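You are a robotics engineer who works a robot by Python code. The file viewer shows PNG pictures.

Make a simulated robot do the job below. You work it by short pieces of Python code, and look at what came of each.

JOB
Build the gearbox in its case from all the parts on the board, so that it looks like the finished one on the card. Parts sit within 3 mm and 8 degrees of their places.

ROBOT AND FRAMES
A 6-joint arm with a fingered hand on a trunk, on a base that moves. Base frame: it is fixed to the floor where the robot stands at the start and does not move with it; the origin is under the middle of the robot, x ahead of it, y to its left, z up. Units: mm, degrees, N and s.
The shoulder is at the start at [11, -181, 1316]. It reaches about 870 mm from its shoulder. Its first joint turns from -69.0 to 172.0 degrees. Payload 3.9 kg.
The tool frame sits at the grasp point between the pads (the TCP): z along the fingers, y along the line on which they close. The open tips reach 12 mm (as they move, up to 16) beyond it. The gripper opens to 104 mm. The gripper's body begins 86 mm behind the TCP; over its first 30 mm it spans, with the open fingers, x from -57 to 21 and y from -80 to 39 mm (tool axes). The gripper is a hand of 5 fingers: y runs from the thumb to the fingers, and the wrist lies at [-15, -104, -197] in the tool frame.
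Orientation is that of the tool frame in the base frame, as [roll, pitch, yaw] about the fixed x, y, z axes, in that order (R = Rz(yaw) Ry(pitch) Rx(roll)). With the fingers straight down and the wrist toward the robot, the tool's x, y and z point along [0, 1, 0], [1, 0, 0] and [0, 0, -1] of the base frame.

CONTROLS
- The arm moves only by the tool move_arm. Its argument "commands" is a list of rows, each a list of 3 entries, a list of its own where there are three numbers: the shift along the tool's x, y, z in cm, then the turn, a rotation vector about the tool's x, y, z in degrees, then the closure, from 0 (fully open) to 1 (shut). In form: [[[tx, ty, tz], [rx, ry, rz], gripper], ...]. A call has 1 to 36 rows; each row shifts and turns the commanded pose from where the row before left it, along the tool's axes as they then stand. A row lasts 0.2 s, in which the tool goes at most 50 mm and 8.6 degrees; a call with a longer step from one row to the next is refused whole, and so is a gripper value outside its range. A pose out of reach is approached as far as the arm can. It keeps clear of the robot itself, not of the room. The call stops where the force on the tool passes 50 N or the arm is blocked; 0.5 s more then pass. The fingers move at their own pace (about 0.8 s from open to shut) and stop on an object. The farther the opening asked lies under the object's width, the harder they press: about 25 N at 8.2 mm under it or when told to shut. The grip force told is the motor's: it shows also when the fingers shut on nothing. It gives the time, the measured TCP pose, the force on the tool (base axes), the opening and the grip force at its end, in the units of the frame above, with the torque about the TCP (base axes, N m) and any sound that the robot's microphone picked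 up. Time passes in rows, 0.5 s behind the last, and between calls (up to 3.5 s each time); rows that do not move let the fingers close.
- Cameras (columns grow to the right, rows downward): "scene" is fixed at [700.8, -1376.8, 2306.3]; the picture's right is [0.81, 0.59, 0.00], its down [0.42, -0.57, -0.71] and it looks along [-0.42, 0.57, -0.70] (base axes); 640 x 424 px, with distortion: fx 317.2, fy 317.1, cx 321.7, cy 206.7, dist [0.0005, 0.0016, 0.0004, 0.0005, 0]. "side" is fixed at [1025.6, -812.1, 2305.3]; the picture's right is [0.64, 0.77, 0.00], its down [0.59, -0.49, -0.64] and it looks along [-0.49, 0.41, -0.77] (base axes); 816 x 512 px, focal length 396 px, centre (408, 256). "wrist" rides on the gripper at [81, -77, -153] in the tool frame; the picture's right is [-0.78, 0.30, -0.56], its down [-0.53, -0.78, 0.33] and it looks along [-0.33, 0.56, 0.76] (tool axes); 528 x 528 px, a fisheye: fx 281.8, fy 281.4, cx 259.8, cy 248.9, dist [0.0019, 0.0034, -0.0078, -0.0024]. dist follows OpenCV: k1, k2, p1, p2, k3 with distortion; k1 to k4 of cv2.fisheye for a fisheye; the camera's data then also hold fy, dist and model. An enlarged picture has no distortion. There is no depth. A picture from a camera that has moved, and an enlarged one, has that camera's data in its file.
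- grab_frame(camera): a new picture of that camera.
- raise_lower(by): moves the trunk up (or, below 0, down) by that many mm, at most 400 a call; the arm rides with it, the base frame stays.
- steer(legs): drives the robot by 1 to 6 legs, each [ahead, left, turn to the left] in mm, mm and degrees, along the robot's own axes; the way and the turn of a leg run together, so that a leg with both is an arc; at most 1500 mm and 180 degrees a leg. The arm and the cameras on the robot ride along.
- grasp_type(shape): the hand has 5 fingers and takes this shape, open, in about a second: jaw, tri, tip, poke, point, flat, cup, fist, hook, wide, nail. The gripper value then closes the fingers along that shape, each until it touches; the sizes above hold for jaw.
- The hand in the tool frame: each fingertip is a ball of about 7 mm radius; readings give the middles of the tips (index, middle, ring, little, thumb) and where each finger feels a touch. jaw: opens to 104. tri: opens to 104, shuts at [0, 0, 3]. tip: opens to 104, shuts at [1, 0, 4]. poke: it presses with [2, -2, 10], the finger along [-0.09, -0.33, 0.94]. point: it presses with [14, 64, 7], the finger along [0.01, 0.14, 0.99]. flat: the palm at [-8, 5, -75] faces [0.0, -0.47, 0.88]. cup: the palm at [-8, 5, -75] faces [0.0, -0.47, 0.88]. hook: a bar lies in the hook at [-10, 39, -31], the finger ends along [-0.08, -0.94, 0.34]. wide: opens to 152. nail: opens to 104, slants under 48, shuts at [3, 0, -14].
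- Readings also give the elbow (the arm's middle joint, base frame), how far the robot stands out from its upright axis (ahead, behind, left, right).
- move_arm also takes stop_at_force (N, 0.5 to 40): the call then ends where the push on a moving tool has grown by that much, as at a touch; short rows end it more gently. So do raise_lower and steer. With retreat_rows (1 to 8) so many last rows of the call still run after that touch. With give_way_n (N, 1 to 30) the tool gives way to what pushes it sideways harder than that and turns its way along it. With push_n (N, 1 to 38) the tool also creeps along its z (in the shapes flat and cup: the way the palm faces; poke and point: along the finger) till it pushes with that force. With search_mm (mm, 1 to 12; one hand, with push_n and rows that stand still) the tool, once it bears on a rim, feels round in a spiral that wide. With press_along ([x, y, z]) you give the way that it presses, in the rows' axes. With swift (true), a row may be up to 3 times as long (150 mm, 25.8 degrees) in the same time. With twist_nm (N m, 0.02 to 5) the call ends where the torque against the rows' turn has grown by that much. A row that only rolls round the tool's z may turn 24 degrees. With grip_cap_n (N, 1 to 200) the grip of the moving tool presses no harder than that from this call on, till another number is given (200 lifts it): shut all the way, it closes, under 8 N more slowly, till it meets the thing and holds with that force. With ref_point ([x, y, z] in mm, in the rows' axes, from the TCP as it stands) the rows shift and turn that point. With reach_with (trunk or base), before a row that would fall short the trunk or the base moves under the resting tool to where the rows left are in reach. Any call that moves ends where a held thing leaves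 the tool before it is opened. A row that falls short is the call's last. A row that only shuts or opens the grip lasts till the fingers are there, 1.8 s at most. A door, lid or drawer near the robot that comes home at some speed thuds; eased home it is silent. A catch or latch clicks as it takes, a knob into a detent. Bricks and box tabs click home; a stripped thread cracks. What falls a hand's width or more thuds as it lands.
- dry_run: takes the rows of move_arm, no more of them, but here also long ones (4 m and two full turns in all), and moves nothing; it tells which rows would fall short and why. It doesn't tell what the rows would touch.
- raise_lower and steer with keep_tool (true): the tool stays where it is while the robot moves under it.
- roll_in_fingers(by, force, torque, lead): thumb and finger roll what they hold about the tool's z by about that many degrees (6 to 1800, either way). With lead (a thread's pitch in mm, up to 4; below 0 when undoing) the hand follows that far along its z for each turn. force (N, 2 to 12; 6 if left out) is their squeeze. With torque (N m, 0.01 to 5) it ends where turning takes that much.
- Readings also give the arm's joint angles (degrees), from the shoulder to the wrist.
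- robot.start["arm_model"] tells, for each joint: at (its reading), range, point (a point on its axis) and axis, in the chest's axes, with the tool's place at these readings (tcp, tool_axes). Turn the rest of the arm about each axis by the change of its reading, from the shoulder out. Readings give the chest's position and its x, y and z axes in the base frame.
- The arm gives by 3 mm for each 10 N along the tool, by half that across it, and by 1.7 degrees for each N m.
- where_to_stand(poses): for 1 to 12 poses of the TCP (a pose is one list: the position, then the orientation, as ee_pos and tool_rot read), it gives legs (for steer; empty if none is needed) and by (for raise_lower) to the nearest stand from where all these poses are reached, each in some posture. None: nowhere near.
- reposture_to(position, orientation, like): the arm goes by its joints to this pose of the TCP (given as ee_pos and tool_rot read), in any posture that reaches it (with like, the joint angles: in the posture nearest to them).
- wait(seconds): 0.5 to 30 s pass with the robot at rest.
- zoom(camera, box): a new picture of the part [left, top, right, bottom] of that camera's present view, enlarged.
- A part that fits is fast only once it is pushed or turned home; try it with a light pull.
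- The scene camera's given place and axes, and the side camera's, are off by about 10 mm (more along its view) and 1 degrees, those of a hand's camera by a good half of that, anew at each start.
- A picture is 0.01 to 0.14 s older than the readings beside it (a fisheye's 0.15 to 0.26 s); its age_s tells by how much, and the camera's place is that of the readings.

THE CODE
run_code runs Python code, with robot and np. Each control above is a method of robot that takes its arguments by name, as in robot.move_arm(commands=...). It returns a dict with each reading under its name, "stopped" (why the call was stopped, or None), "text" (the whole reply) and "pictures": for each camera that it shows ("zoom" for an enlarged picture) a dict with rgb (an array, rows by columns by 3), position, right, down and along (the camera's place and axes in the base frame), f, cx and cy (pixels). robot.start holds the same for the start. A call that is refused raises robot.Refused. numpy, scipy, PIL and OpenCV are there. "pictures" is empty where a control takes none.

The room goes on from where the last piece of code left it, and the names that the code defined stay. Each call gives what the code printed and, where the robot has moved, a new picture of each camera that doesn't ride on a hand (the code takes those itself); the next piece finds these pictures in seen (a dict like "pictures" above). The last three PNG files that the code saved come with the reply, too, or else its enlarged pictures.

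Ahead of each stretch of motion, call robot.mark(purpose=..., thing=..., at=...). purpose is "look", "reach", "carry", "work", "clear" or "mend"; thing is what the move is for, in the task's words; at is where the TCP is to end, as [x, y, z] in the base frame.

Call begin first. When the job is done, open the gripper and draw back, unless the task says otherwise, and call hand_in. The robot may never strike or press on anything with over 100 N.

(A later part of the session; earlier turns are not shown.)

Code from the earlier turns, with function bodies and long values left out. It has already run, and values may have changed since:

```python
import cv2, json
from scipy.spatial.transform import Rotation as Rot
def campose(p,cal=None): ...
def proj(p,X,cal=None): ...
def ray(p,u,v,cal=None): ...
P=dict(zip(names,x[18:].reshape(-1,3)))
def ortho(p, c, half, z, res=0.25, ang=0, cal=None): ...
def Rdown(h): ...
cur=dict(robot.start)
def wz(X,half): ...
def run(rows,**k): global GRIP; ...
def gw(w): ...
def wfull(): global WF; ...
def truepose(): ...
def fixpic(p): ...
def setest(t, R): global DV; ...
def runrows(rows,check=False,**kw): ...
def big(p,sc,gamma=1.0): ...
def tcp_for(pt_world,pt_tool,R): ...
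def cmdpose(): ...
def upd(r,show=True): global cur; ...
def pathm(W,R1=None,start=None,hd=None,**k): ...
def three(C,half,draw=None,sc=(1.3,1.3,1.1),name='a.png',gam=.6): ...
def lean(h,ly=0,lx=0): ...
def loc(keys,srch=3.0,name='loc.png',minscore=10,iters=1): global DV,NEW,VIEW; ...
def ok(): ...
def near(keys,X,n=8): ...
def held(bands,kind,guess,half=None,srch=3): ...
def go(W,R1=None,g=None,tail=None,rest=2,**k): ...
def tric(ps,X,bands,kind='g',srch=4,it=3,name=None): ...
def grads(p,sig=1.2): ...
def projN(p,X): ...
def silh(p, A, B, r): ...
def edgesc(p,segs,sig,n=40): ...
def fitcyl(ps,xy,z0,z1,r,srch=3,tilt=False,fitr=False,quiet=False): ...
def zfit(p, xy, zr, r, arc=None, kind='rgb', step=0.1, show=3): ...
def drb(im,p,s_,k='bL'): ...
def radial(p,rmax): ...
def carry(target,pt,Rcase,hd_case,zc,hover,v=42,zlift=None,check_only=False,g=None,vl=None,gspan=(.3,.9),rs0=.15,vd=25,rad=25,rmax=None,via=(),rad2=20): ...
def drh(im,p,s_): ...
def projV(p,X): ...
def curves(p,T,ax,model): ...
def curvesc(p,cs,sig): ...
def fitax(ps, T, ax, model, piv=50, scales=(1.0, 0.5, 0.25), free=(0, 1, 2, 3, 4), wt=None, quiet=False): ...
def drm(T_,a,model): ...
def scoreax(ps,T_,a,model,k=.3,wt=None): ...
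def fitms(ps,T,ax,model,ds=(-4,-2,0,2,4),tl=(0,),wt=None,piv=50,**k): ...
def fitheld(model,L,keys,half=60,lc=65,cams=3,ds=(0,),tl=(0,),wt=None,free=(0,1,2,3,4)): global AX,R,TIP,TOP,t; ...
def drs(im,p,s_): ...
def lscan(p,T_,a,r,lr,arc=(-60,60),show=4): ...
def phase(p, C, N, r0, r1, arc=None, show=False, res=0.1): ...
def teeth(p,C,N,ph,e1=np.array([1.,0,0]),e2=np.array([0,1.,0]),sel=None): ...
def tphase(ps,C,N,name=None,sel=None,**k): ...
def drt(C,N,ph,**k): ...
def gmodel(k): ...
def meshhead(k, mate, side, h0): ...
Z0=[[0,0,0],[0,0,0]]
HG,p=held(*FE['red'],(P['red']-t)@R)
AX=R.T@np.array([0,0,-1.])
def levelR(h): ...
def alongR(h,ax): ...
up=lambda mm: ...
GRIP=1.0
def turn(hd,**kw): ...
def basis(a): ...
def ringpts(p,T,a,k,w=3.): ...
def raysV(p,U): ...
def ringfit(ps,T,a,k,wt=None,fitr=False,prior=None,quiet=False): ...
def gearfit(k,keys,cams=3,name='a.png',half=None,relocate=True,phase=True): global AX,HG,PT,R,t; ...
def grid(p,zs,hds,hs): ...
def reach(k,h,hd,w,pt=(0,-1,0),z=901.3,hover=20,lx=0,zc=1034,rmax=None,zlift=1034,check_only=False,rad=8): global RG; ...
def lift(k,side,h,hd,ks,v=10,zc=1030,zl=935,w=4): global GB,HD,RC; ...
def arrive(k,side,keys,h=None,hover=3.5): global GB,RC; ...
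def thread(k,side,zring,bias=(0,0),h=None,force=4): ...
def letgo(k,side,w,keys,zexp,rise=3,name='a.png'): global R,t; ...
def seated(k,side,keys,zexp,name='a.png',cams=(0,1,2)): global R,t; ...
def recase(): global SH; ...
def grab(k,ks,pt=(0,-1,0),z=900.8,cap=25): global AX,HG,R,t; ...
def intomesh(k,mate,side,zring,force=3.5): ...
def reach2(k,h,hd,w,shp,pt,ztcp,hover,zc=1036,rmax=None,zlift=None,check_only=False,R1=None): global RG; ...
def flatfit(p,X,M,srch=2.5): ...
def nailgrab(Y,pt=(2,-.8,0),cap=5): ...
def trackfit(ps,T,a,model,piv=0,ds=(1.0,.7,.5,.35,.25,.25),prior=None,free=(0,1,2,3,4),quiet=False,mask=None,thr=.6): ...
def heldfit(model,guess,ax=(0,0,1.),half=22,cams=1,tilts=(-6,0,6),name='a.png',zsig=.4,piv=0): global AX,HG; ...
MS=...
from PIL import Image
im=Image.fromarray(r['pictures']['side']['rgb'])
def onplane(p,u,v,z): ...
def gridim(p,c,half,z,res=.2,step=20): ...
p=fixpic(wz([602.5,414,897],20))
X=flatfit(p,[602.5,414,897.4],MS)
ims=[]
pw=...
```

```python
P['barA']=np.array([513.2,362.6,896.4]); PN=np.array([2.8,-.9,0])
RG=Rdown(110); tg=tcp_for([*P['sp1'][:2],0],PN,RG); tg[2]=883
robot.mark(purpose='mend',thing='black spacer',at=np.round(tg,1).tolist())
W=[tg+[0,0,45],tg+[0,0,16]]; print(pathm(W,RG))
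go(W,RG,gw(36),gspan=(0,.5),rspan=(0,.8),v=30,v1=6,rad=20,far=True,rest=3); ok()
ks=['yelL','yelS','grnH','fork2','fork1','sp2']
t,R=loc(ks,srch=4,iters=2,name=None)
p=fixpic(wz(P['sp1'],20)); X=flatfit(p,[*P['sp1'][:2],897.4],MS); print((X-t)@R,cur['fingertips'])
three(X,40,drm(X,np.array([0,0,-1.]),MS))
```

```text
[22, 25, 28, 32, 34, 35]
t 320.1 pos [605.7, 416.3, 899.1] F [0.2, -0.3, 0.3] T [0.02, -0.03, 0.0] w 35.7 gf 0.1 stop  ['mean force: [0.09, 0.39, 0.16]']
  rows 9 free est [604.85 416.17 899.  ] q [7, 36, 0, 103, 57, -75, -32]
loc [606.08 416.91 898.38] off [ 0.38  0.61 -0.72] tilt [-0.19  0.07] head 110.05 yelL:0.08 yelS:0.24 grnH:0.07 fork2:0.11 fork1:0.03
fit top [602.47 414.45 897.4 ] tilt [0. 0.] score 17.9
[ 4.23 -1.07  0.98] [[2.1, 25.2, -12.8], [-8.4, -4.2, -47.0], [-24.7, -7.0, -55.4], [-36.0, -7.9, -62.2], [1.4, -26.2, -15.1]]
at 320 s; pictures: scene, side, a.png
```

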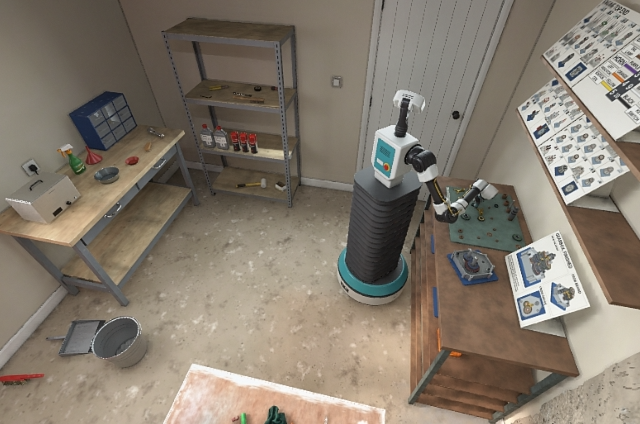

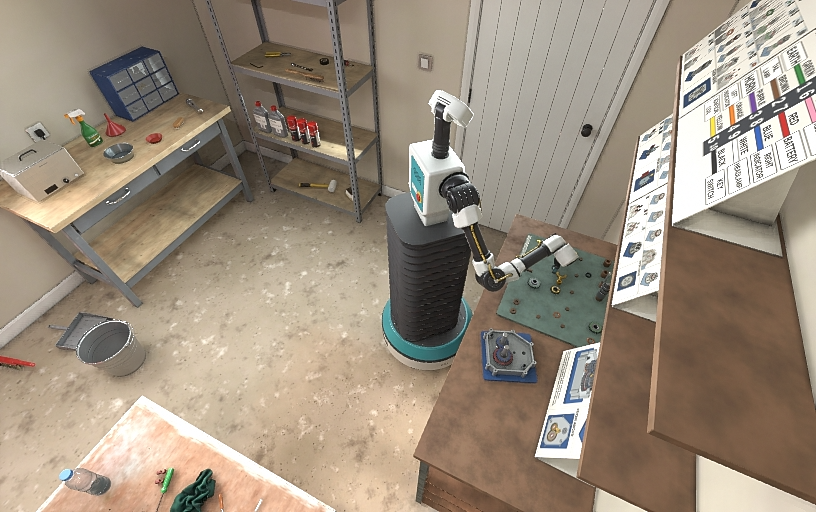

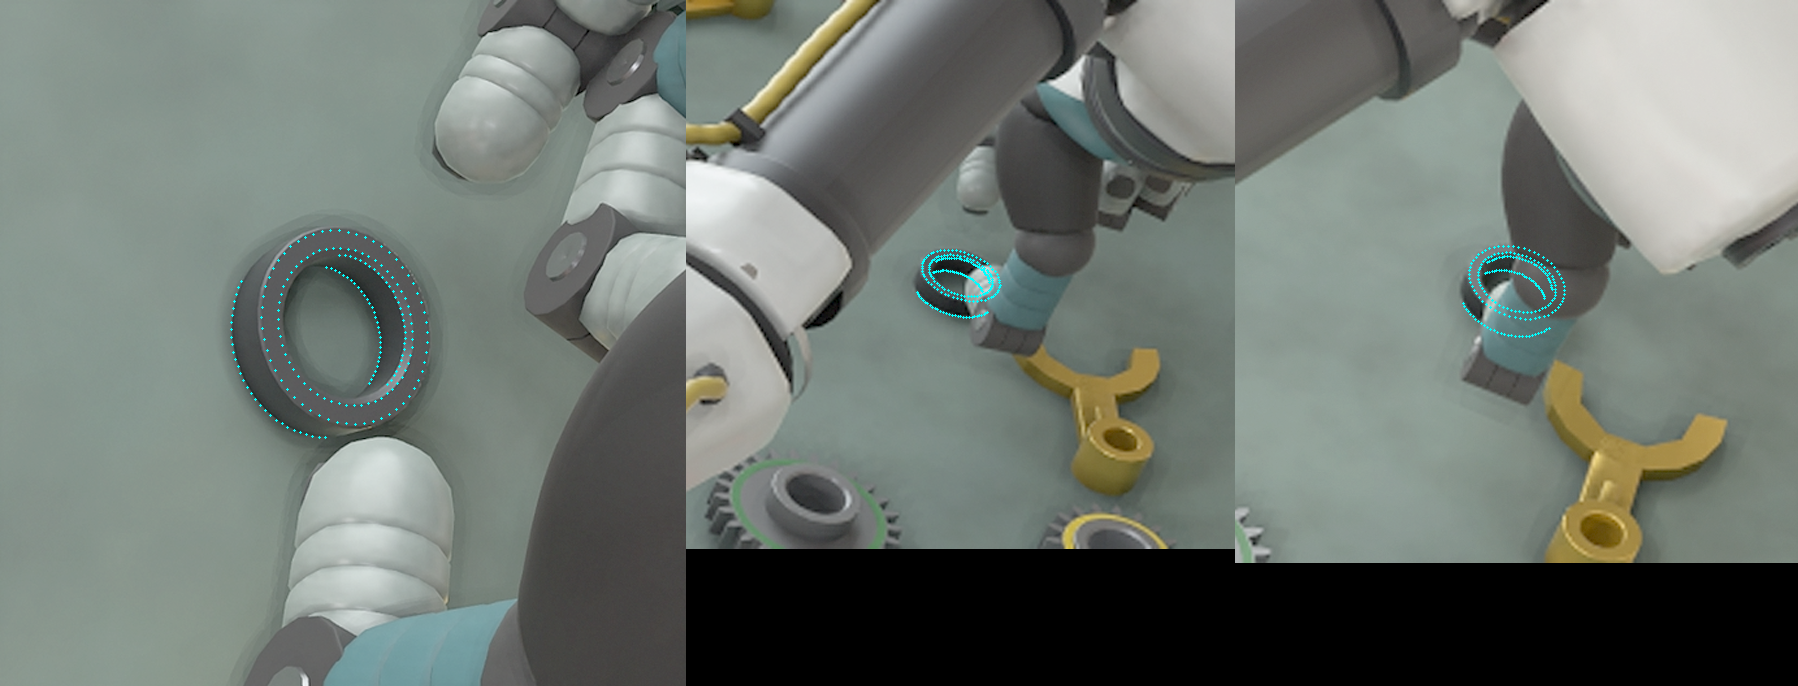

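```python
def nailpick(Y,h,pt=PN,lx=-1.5):
    t,R=truepose(); R1=lean(h,0,lx); tg=tcp_for(Y,[pt[0],pt[1],-12],R1); tg[2]=881
    go([[tg[0],tg[1],t[2]-5],tg],R1,rspan=(0,.4),v=4,v0=3,v1=2.5,rad=2,kw=dict(stop_at_force=3),rest=0)
nailpick(X,110)
t,R=loc(ks,name=None); p=fixpic(wz(P['sp1'],20)); X=flatfit(p,X,MS,srch=1.5); e=(X-t)@R; print('spacer in tool',e,cur['fingertips'])
three(X,30,drm(X,np.array([0,0,-1.]),MS))
def hoprows(start,tg,R1,up=12,v=45):
    t,R=start; d=tg-t; L=np.linalg.norm(d[:2]); u=np.array([d[0],d[1],0])/L; n=int(np.ceil((L-33)/v)); 
    s=[0,22]+list(22+(L-33)*np.arange(1,n+1)/n)+[L-2,L]; z=[7,up]+[up]*n+[up-1.5,d[2]]
    rv=Rot.from_matrix(R.T@R1).as_rotvec(); rows=[]; pp,RR=t,R
    for i,(a,b) in enumerate(zip(s,z)):
        p=t+u*a+[0,0,b]; Rn=R@Rot.from_rotvec(rv*min(1,a/(L-11))).as_matrix()
        rows.append([(RR.T@(p-pp)/10).tolist(),np.degrees(Rot.from_matrix(RR.T@Rn).as_rotvec()).tolist(),1.0]); pp,RR=p,Rn
    return rows
RB=lean(112,0,-1.5); tg=tcp_for(P['barA']+[0,0,7],[PN[0],PN[1],-13.8],RB); print(t,tg)
rows=hoprows((t,R),tg,RB); print(np.round([r[0] for r in rows],2)); print(robot.dry_run(commands=rows)['text'])
```

```text
t 321.4 pos [603.3, 416.7, 883.6] F [1.4, -0.1, 2.3] T [0.06, -0.01, -0.04] w 35.9 gf 0.1 stop  ['touch: [[6.4, 20.6, -6.2], -, -, -, -]']
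  rows 5 free est [604.69 416.55 881.  ] q [6, 35, 0, 101, 57, -72, -34]
loc [604.31 416.28 884.67] off [ 1.01 -0.42  1.07] tilt [-0.41  1.16] head 110.08 yelL:0.09 yelS:0.23 grnH:0.09 fork2:0.10 fork1:0.13
fit top [602.4  414.39 897.4 ] tilt [0. 0.] score 17.9
spacer in tool [  2.44  -0.84 -12.76] [[2.0, 25.0, -13.9], [-8.4, -4.2, -47.0], [-24.7, -7.0, -55.4], [-36.0, -7.9, -62.2], [1.4, -26.2, -15.1]]
[604.31 416.28 884.67] [515.32 364.82 889.63]
[[-0.    0.02 -0.7 ]
 [ 2.17 -0.37 -0.51]
 [ 3.44 -0.58 -0.01]
 [ 3.45 -0.53 -0.01]
 [ 0.89 -0.13  0.15]
 [ 0.2  -0.04  0.55]]
every row is in reach
fingertips at the last pose, as now bent (base frame): [[504.0, 387.0, 901.0], [525.0, 363.0, 934.0], [541.0, 366.0, 941.0], [552.0, 369.0, 948.0], [524.0, 340.0, 901.0]]
at 321 s; pictures: scene, side, a.png
```

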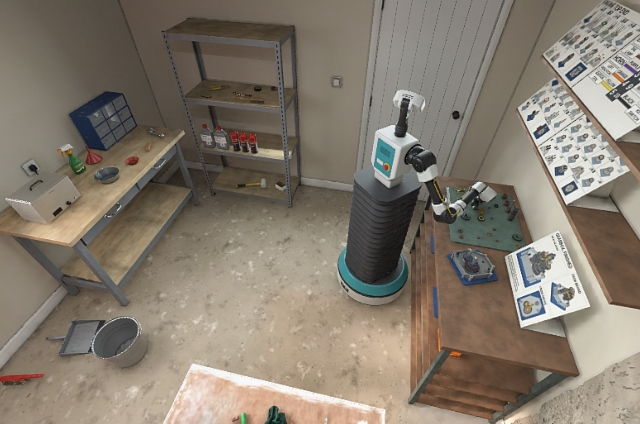

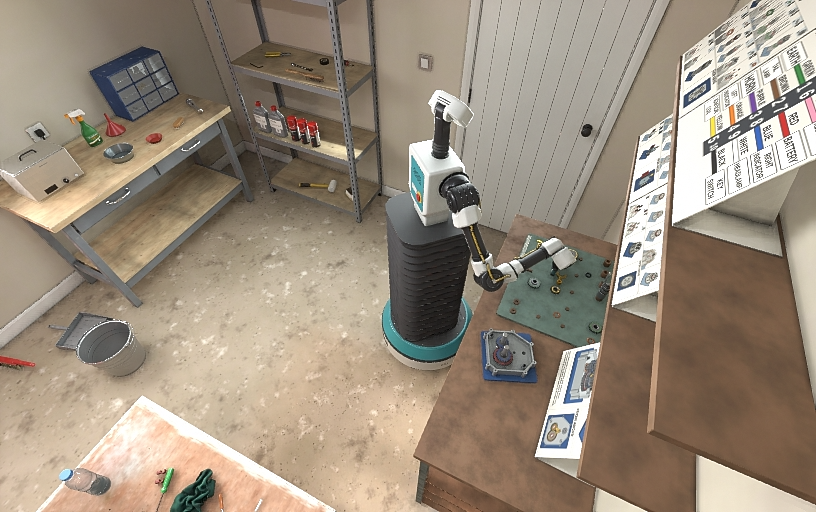

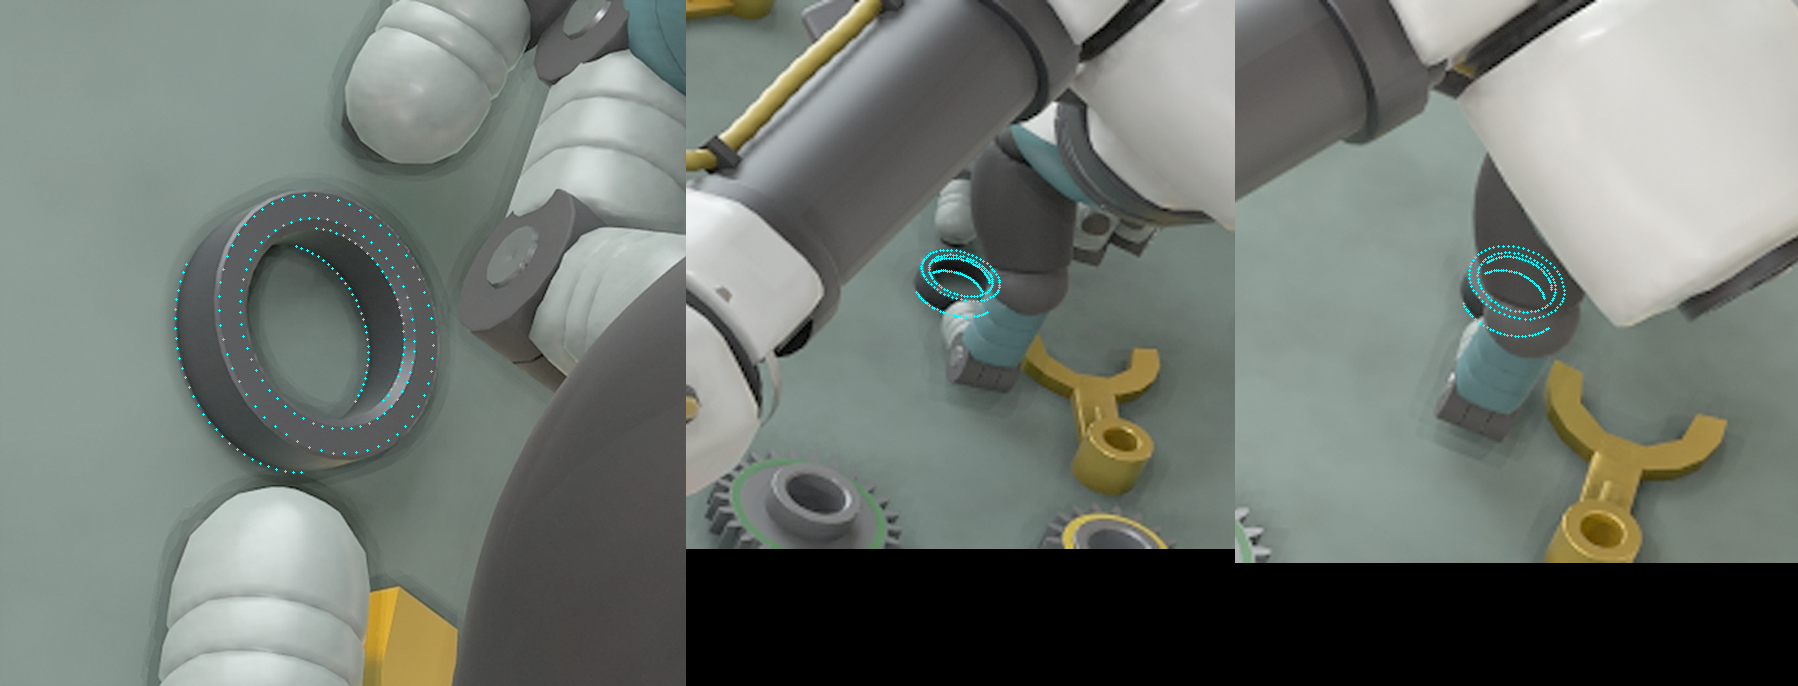

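```python
def hoprows(start,z0,tg,R1,up=12,v=45):
    t,R=start; d=tg-t; L=np.linalg.norm(d[:2]); u=np.array([d[0],d[1],0])/L; n=int(np.ceil((L-33)/v)); 
    s=[0,22]+list(22+(L-33)*np.arange(1,n+1)/n)+[L-2,L]; z=[z0+7,z0+up]+[z0+up]*n+[z0+up-1.5,tg[2]]
    rv=Rot.from_matrix(R.T@R1).as_rotvec(); rows=[]; pp,RR=t,R
    for i,(a,b) in enumerate(zip(s,z)):
        p=t+u*a; p[2]=b; Rn=R@Rot.from_rotvec(rv*min(1,a/(L-11))).as_matrix()
        rows.append([(RR.T@(p-pp)/10).tolist(),np.degrees(Rot.from_matrix(RR.T@Rn).as_rotvec()).tolist(),1.0]); pp,RR=p,Rn
    return rows
robot.mark(purpose='mend',thing='black spacer',at=np.round(tg,1).tolist())
runrows([Z0+[1.0]]*2,grip_cap_n=4,push_n=3); ok(); print(cur['fingertips'])
tc,Rc=cmdpose(); print('cmd',tc)
tg=tcp_for(P['barA']+[0,0,7],[2.5,-.9,-13.7],RB); tg[2]=889.9
rows=hoprows((tc+[.8,.5,-.3],Rc),883.7,tg,RB)
if 17<cur['gripper_width']<23:
    run(rows); setest(tg,RB); print(cur['fingertips'])
    ks=['yelL','yelS','grnH','fork2','fork1']
    t,R=loc(ks,srch=4,iters=2,name=None)
    T1,a1=heldfit(MS,[2.5,-.9,-13.7],half=22); print(T1)
```

```text
t 322.7 pos [603.8, 415.0, 881.6] F [-0.1, -0.7, 3.4] T [-0.04, 0.0, -0.04] w 21.4 gf 4.0 stop  ['mean force: [-0.02, -0.19, 2.86]', 'touch: [[3.1, 10.7, -12.3], -, -, -, [1.9, -16.2, -10.9]]']
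  rows 2 NOT free est [604.81 414.58 882.67] head 110.2 q [6, 36, 0, 101, 57, -72, -34]
[[2.1, 15.8, -14.7], [-7.4, -2.9, -50.7], [-25.3, -7.1, -58.5], [-36.1, -8.0, -65.0], [2.1, -19.0, -16.1]]
cmd [603.98 416.15 881.28]
t 324.5 pos [514.6, 365.2, 894.1] F [3.6, -0.1, 5.5] T [-0.05, 0.02, 0.06] w 20.0 gf 3.6 stop  ['touch: [[-0.8, 11.4, -9.1], -, -, -, [0.5, -12.4, -10.0]]']
[[3.0, 16.6, -14.0], [-7.3, -2.6, -54.3], [-25.1, -5.5, -62.3], [-36.0, -6.6, -68.3], [2.2, -18.2, -15.2]]
loc [515.32 364.64 893.  ] off [ 0.72 -0.56 -1.1 ] tilt [-0.4   1.68] head 111.84 yelS:0.19 grnH:0.19 fork2:0.12 fork1:0.04
  in tool [  1.73  -1.26 -12.21] [-0.23  7.34] 12.8
  in tool [  1.71  -1.25 -12.18] [-0.25  7.35] 12.8
  in tool [  1.72  -1.25 -12.17] [-0.25  7.39] 12.8
[514.27 362.47 905.15]
at 325 s; pictures: scene, side, a.png
```

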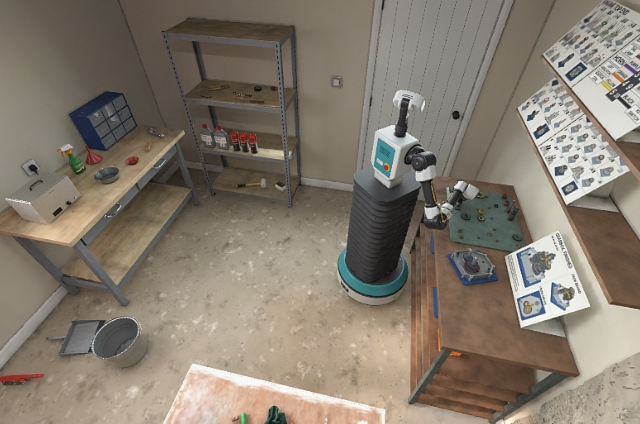

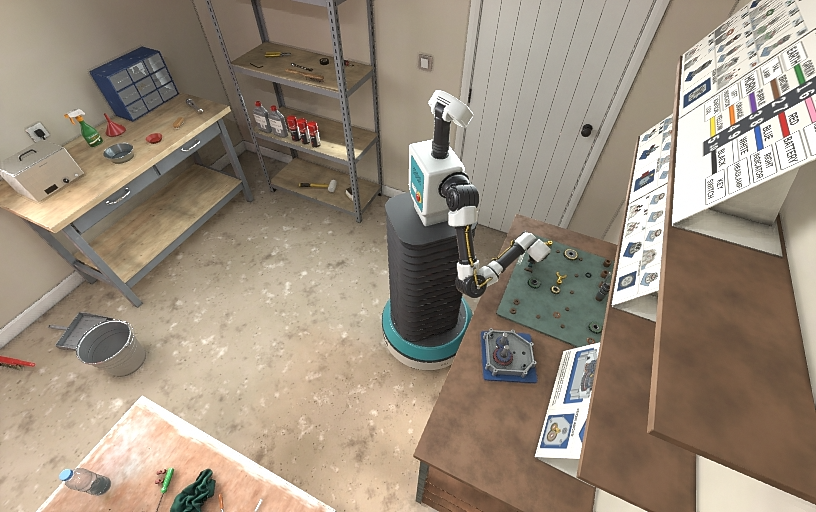

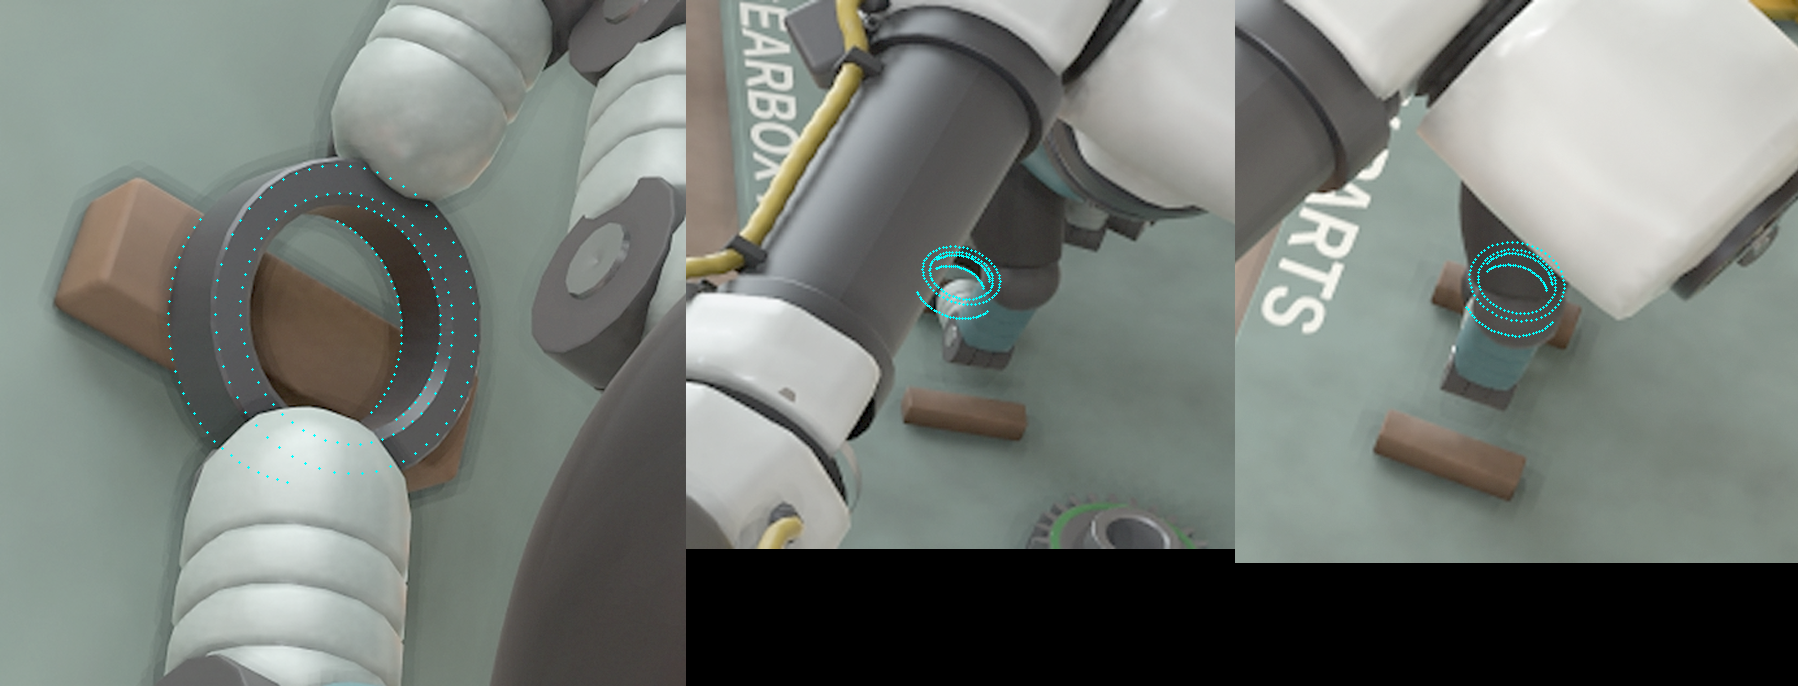

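```python
B=np.array([535.7,312.7,896.4])
def drawbar(c,h,wd=10,L=36):
    a=np.radians(24.2); u=np.array([np.cos(a),np.sin(a),0]); v=np.array([-np.sin(a),np.cos(a),0])
    pts=[np.array([c[0],c[1],z])+u*i*L/2+v*j*wd/2 for z in(890.4,890.4+h) for i in(-1,1) for j in(-1,1)]
    def d(im,p,s_):
        for q in pts:
            uv=(proj(p,q)+.5)*s_-.5; cv2.circle(im,(int(round(uv[0])),int(round(uv[1]))),2,(0,255,255),-1)
    return d
three(B,26,drawbar(B,6),name='a.png'); three(P['barA']+[0,0,2],26,drawbar(P['barA'],6),name='b.png')
print(np.degrees(a1[:2]))
```

```text
[-2.91  8.56]
at 325 s; pictures: a.png, b.png
```

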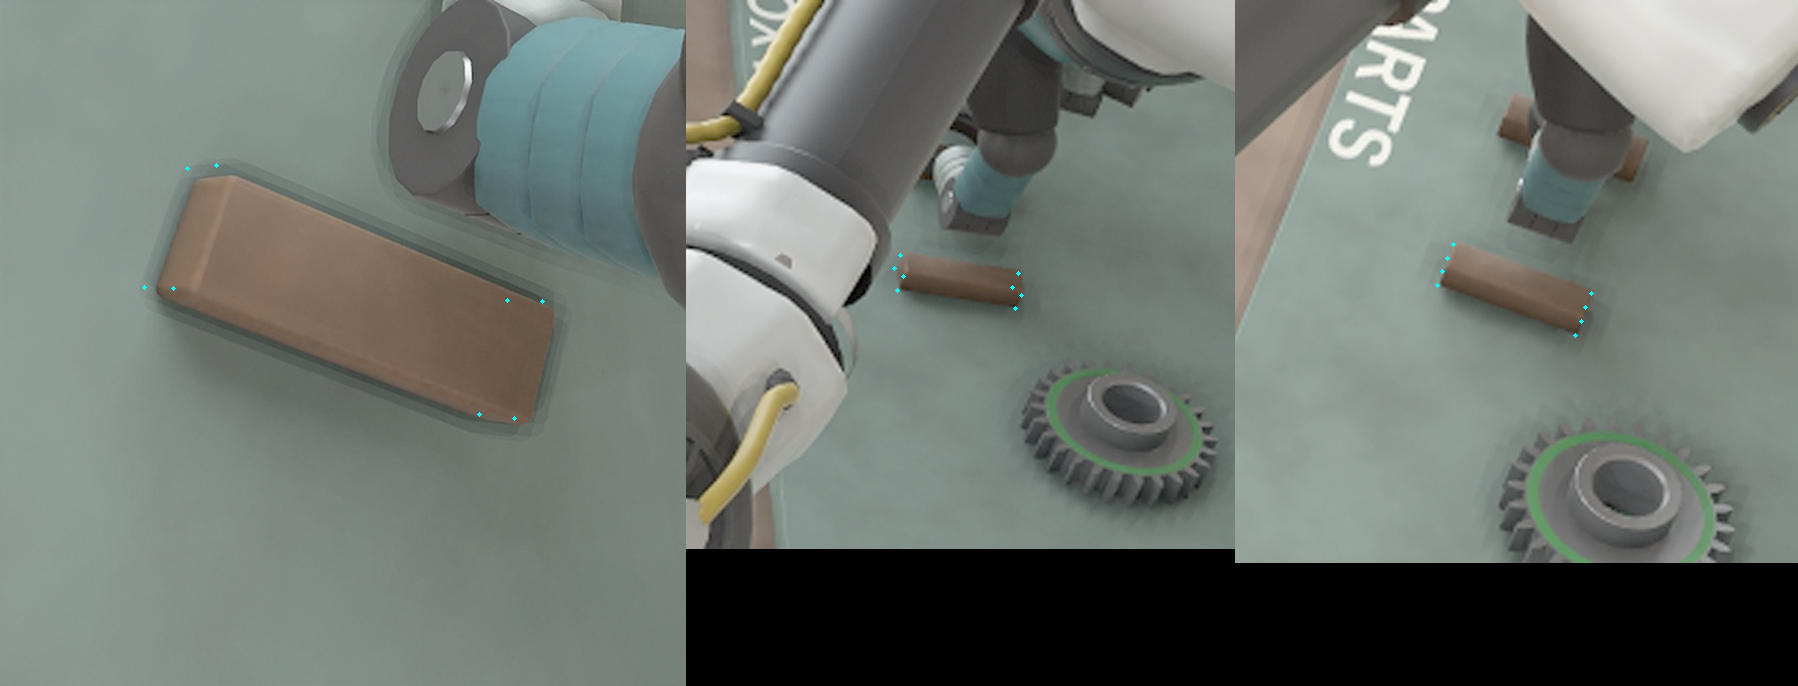

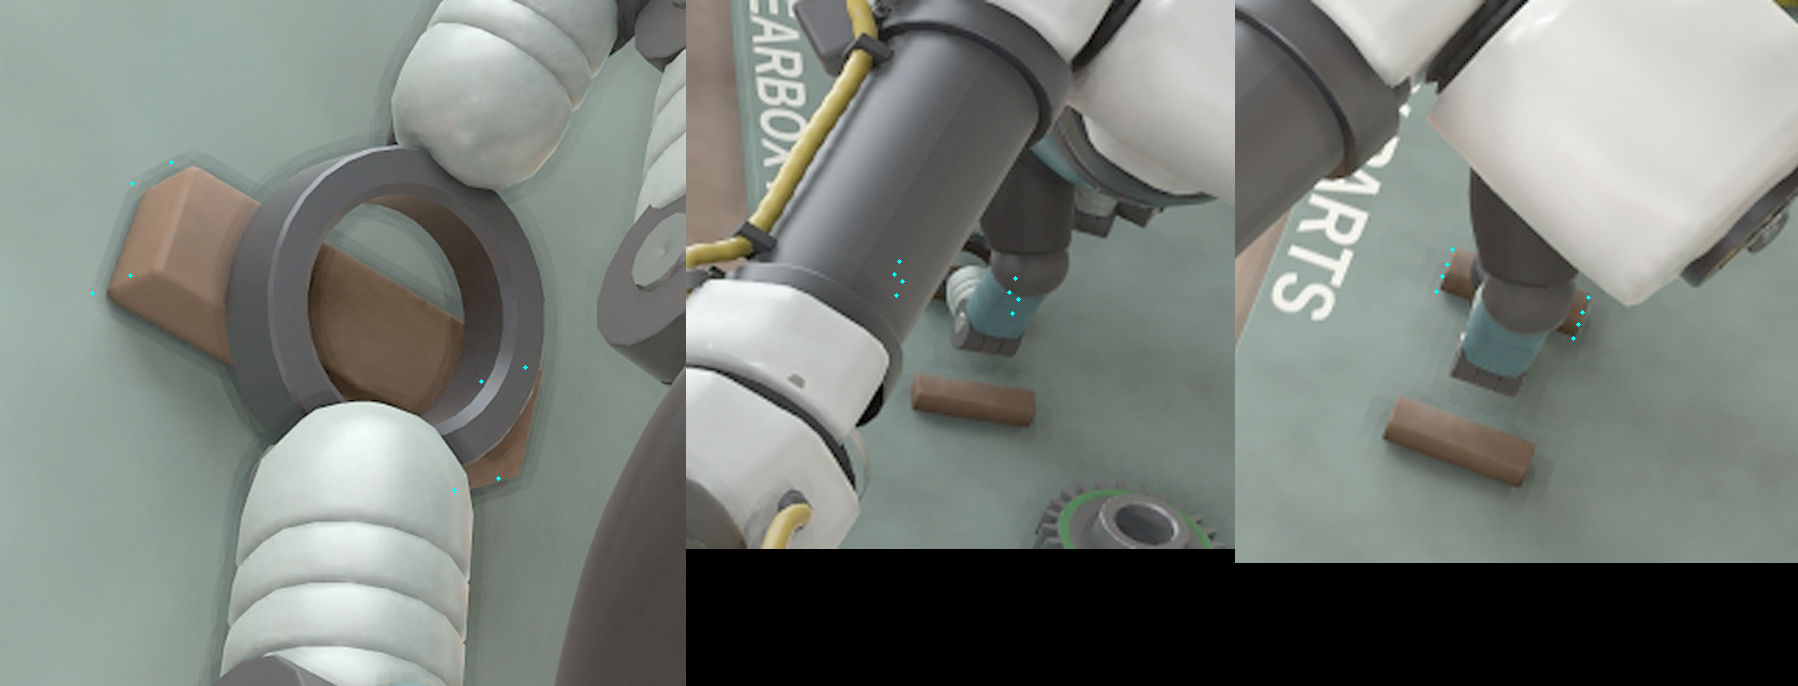

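```python
P['barA']=np.array([513.9,362.3,898.1])
tc,Rc=cmdpose(); print('cmd',tc)
runrows([[[0,0,-.25],[0,0,0],1.0],Z0+[1.0],Z0+[gw(31)],Z0+[gw(31)]]); ok()
t,R=loc(ks,srch=3,iters=2,name=None)
p=fixpic(wz(P['barA']+[0,0,5],20)); X,a1=fitax([p],np.array([514.3,362.4,905.1]),np.array([0,0,-1.]),MS,piv=0,scales=(.4,.2)); print((X-t)@R,cur['fingertips'])
three(X,24,drm(X,a1,MS))
```

```text
cmd [514.45 364.53 890.28]
t 326.4 pos [514.0, 364.7, 892.1] F [-0.5, 0.6, -0.2] T [0.04, 0.02, -0.03] w 30.8 gf 0.1 stop  ['mean force: [0.07, 0.06, 0.47]']
  rows 4 free est [515.34 364.56 895.49] head 111.8 q [-11, 36, 0, 123, 52, -70, -23]
loc [514.54 363.99 892.53] off [ 0.54 -0.71  0.43] tilt [-0.81  1.48] head 111.86 yelS:0.16 grnH:0.13 fork2:0.08 fork1:0.06
fit top [512.59 361.06 906.66] tilt [-0.96 -1.44] score 17.8
[  2.95  -1.58 -14.17] [[2.0, 22.2, -13.6], [-8.1, -4.2, -47.1], [-25.0, -7.3, -56.1], [-36.1, -8.7, -62.6], [2.1, -24.2, -15.0]]
at 326 s; pictures: scene, side, a.png
```

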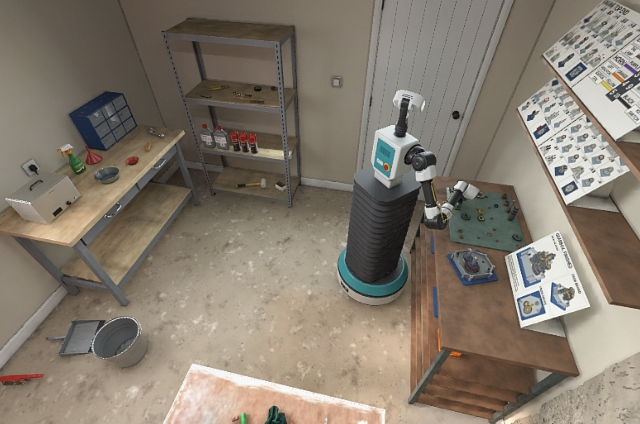

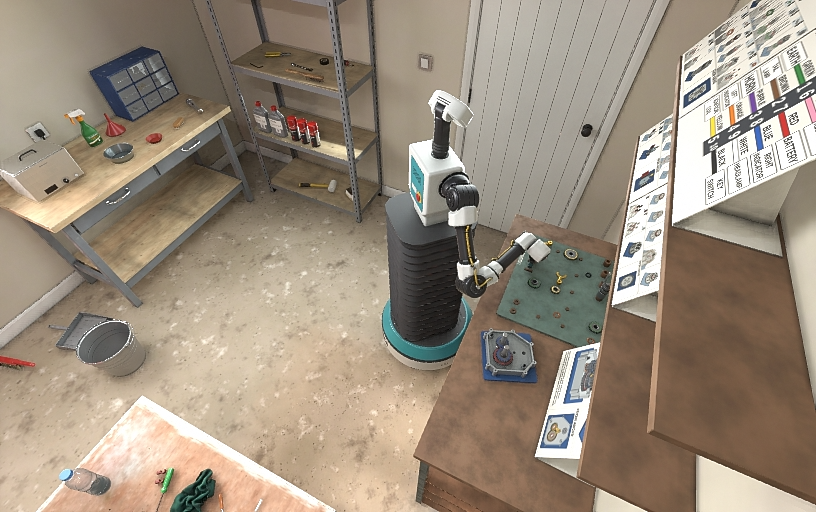

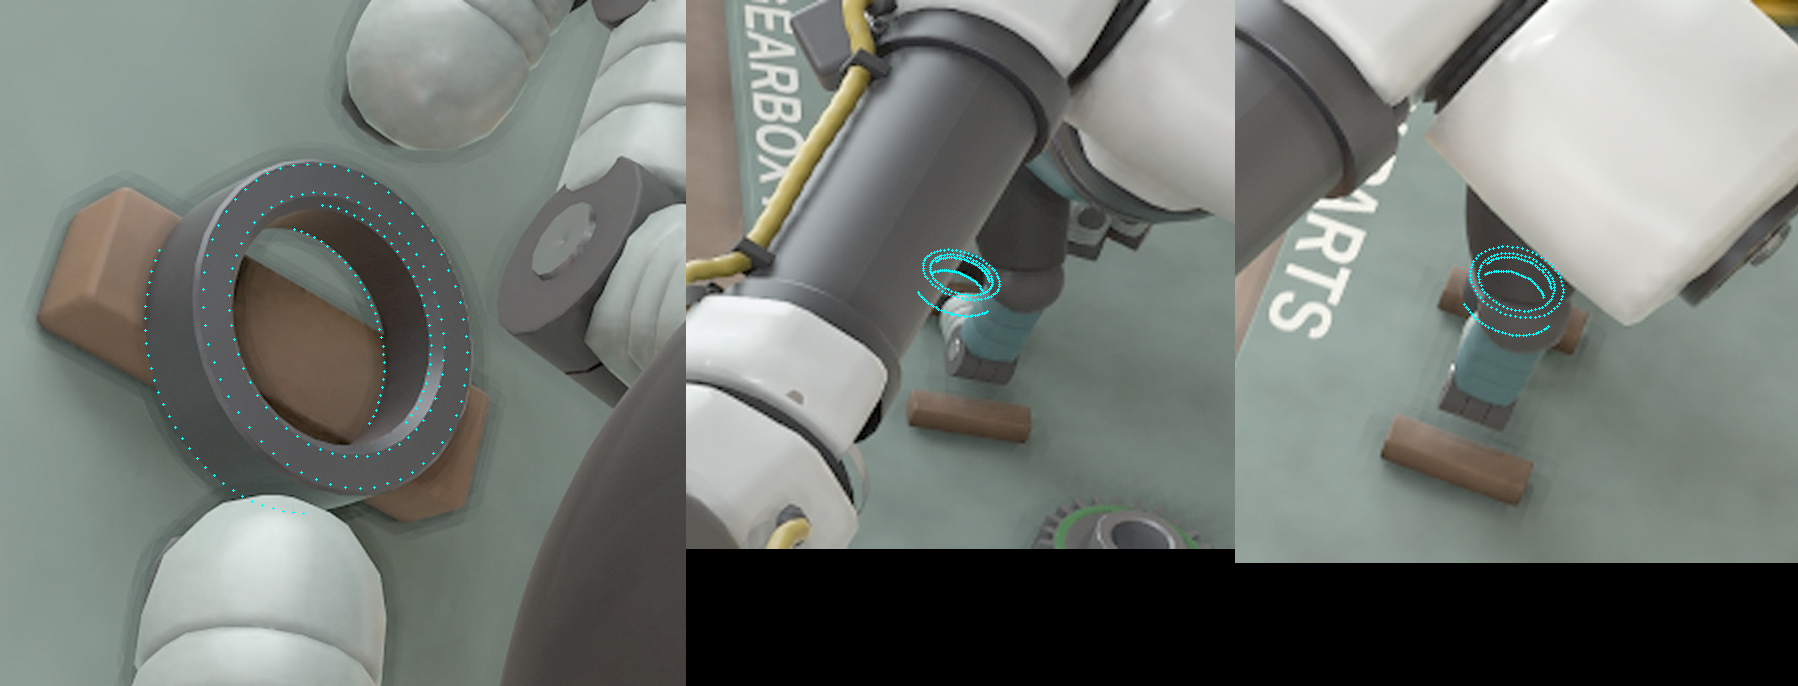

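```python
runrows([[[0,0,.22],[0,0,0],GRIP],[[0,0,.18],[0,0,0],GRIP],Z0+[GRIP],Z0+[1.0]],grip_cap_n=5); ok(); print(cur['fingertips'])
t,R=loc(ks,srch=3,iters=2,name=None)
T1,a1=heldfit(MS,[2.3,-.9,-17.2],ax=R.T@np.array([0,0,-1.]),half=22,tilts=(0,),name='b.png'); print(T1)
if 17<cur['gripper_width']<24 and abs(np.degrees(AX[:2])).max()<8:
    robot.mark(purpose='carry',thing='black spacer',at=np.round([*P['bL'][:2],988],1).tolist())
    go([t+[0,0,16]],v=6,v0=3,v1=5,rest=3); ok(); print(cur['fingertips'])
    t,R=loc(ks,srch=3,iters=1,name=None); T1,a1=heldfit(MS,HG,ax=AX,half=22,tilts=(0,))
```

```text
t 328.2 pos [515.2, 364.4, 889.5] F [-0.3, -0.7, 0.4] T [0.03, 0.01, 0.0] w 19.8 gf 4.9 stop  ['mean force: [-0.12, -0.25, 0.06]', 'touch: [[3.1, 11.7, -14.5], -, -, -, [2.4, -12.8, -15.4]]']
  rows 4 free est [514.48 364.1  888.53] head 111.9 q [-11, 36, 0, 122, 51, -70, -24]
[[3.4, 16.6, -14.4], [-7.9, -4.1, -50.4], [-24.3, -6.5, -59.3], [-36.1, -8.4, -64.2], [2.4, -19.1, -15.8]]
loc [514.72 364.17 889.33] off [-0.48 -0.23 -0.17] tilt [-0.8   1.45] head 111.86 yelS:0.14 grnH:0.07 fork2:0.17 fork1:0.03
  in tool [  2.29  -1.21 -15.81] [-1.17  0.42] 13.5
  in tool [  2.68  -1.41 -16.49] [-1.17 -0.62] 13.4
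  in tool [  2.71  -1.45 -16.57] [-1.17 -0.72] 13.3
[513.27 361.79 905.11]
t 329.7 pos [514.2, 363.5, 906.5] F [0.6, -0.4, 0.3] T [-0.01, 0.01, 0.04] w 18.4 gf 4.8 stop  ['mean force: [-0.2, 0.22, -0.17]', 'touch: [[3.4, 11.4, -13.6], -, -, -, [2.0, -12.7, -15.2]]']
  rows 6 free est [514.72 364.17 905.33] q [-11, 38, 0, 124, 52, -70, -21]
[[3.1, 16.9, -13.1], [-8.4, -3.4, -56.8], [-25.9, -4.7, -63.6], [-36.3, -5.6, -68.6], [2.4, -17.8, -15.4]]
loc [513.99 363.62 905.11] off [-0.21  0.12 -1.39] tilt [-0.8   1.42] head 111.84 yelS:0.22 grnH:0.14 fork2:0.11 fork1:0.05
  in tool [  2.55  -0.43 -15.07] [-1.41 -2.03] 14.9
  in tool [  2.55  -0.43 -15.07] [-1.42 -2.01] 14.9
  in tool [  2.53  -0.43 -15.04] [-1.42 -1.95] 14.8
at 330 s; pictures: scene, side, b.png, a.png
```

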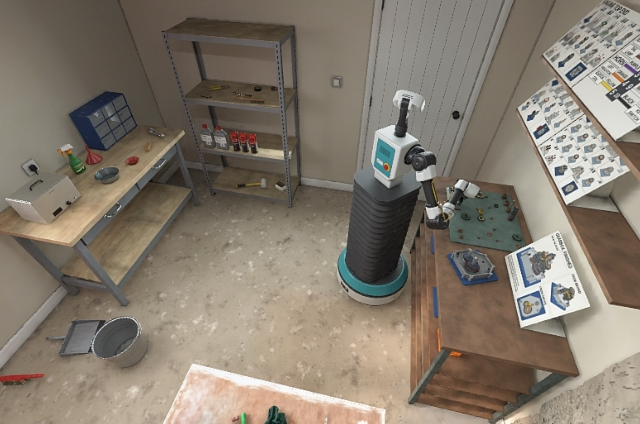

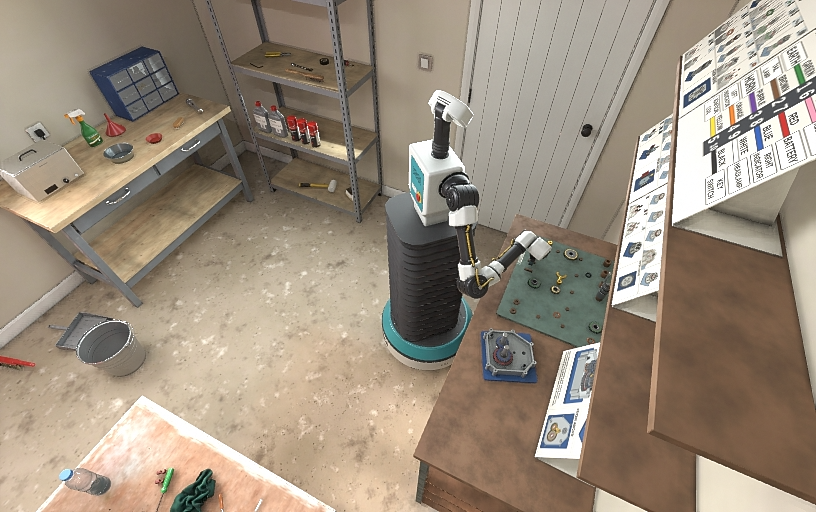

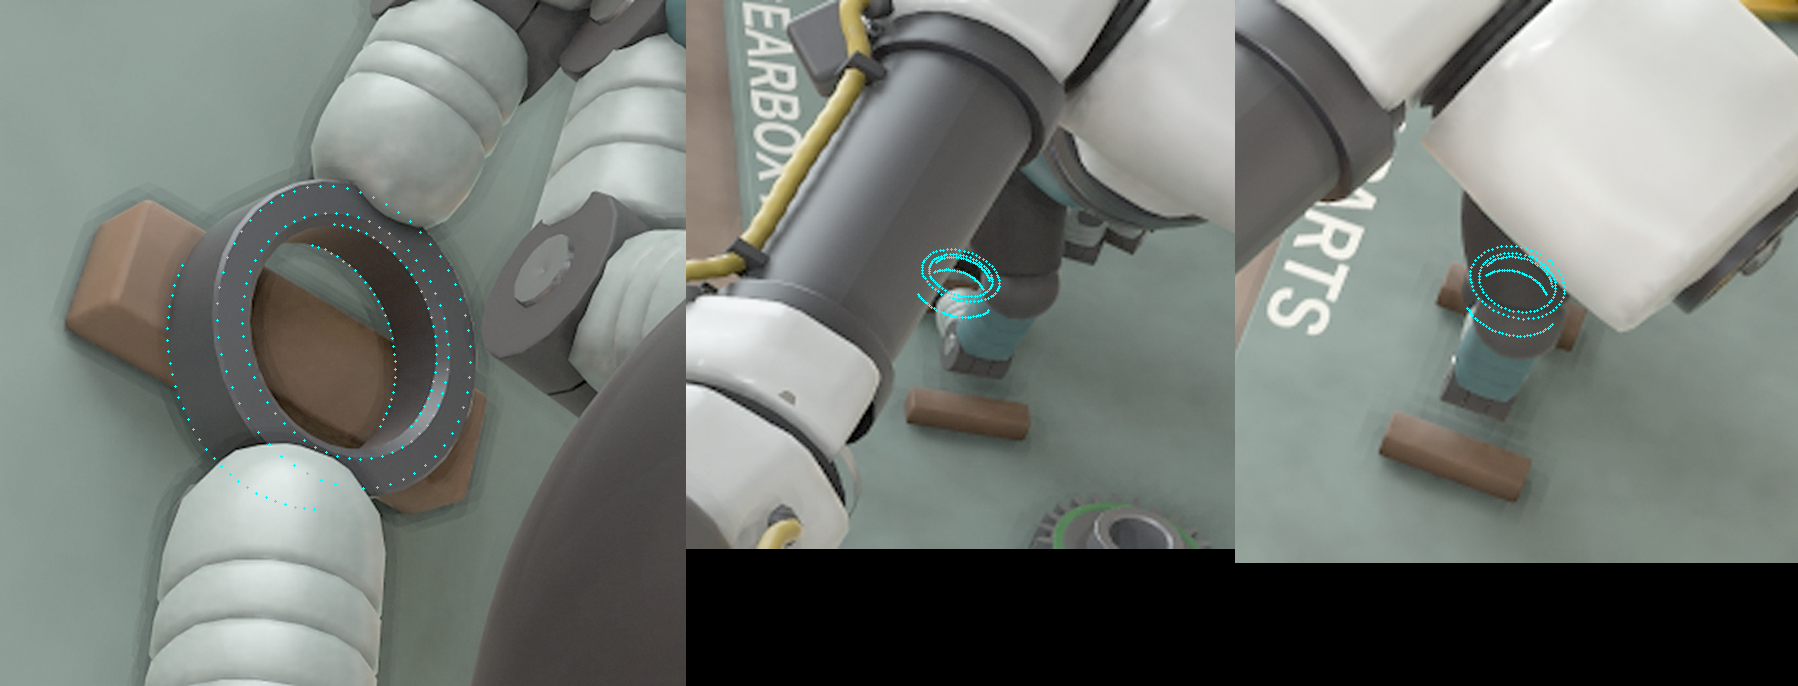

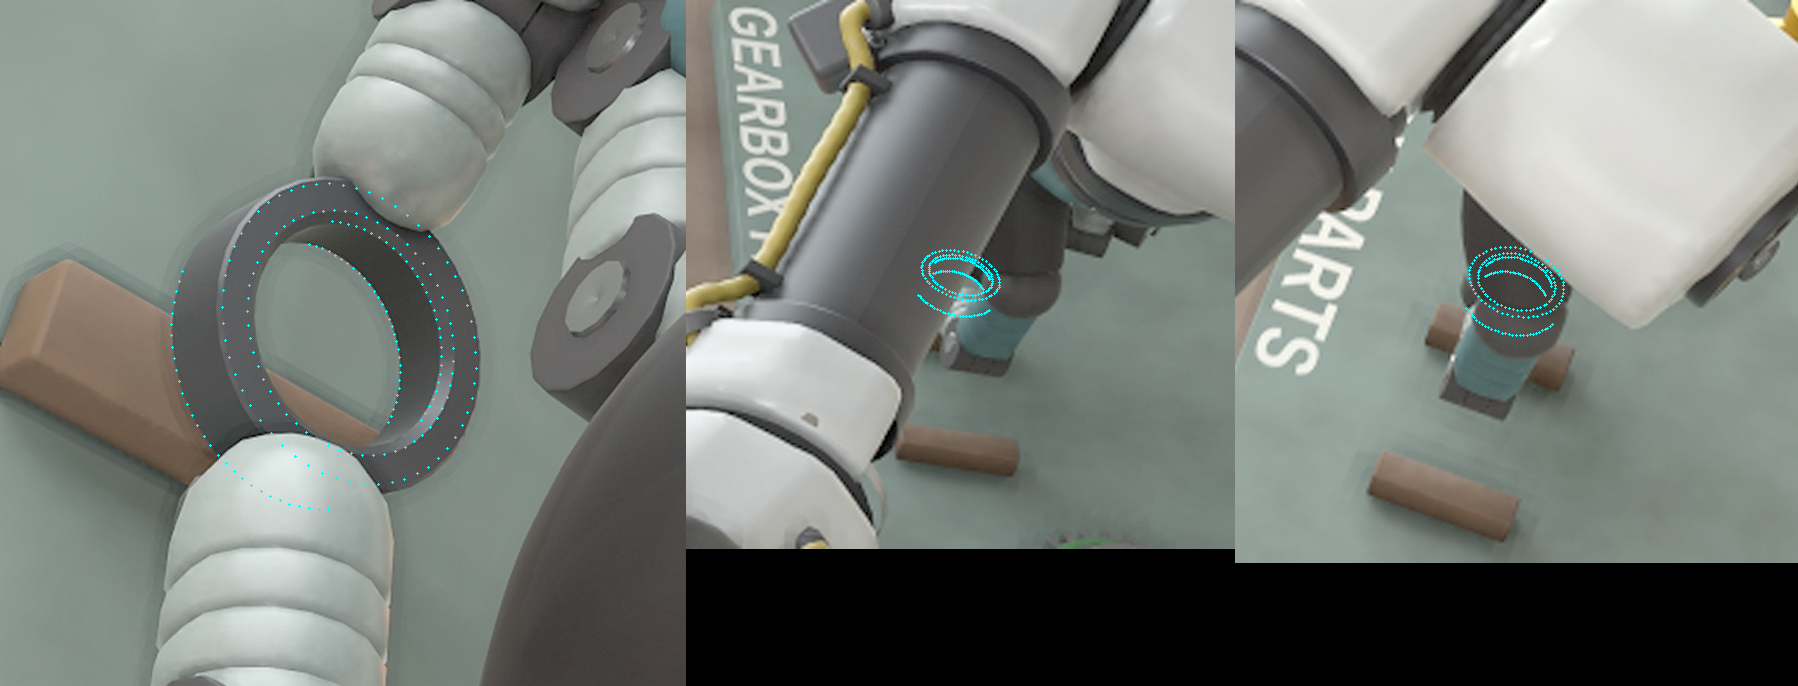

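```python
t,R=truepose(); C=t+R@HG; p0=fixpic(wz(C,22)); hg0=HG.copy(); ax0=AX.copy()
upd(robot.wait(seconds=1.5)); print(cur['fingertips'])
wfull(); p1=fixpic(wz(C,22))
T1,a1=heldfit(MS,HG,ax=AX,half=22,tilts=(0,),name=None); print('creep',HG-hg0,np.degrees(AX-ax0))
a=big(p0,1.6,.7); b=big(p1,1.6,.7); ov=np.dstack([a[...,1],b[...,1],b[...,1]])
Image.fromarray(np.hstack([b,ov])).save('a.png')
```

```text
t 331.2 pos [514.4, 363.5, 906.6] F [0.1, -0.2, -0.2] T [0.01, -0.02, 0.0] w 18.4 gf 5.1 stop  ['mean force: [0.04, -0.28, -0.13]', 'touch: [[2.8, 11.8, -12.9], -, -, -, [1.8, -12.7, -15.6]]']
[[3.1, 16.9, -13.1], [-8.4, -3.4, -56.8], [-25.9, -4.7, -63.6], [-36.3, -5.6, -68.6], [2.4, -17.8, -15.4]]
  in tool [  2.44  -0.34 -14.87] [-1.5  -1.98] 15.0
  in tool [  2.45  -0.35 -14.89] [-1.52 -1.96] 15.0
  in tool [  2.44  -0.34 -14.88] [-1.5  -1.97] 15.0
creep [-0.11  0.09  0.2 ] [-0.08  0.05 -0.  ]
at 331 s; pictures: scene, side, a.png
```

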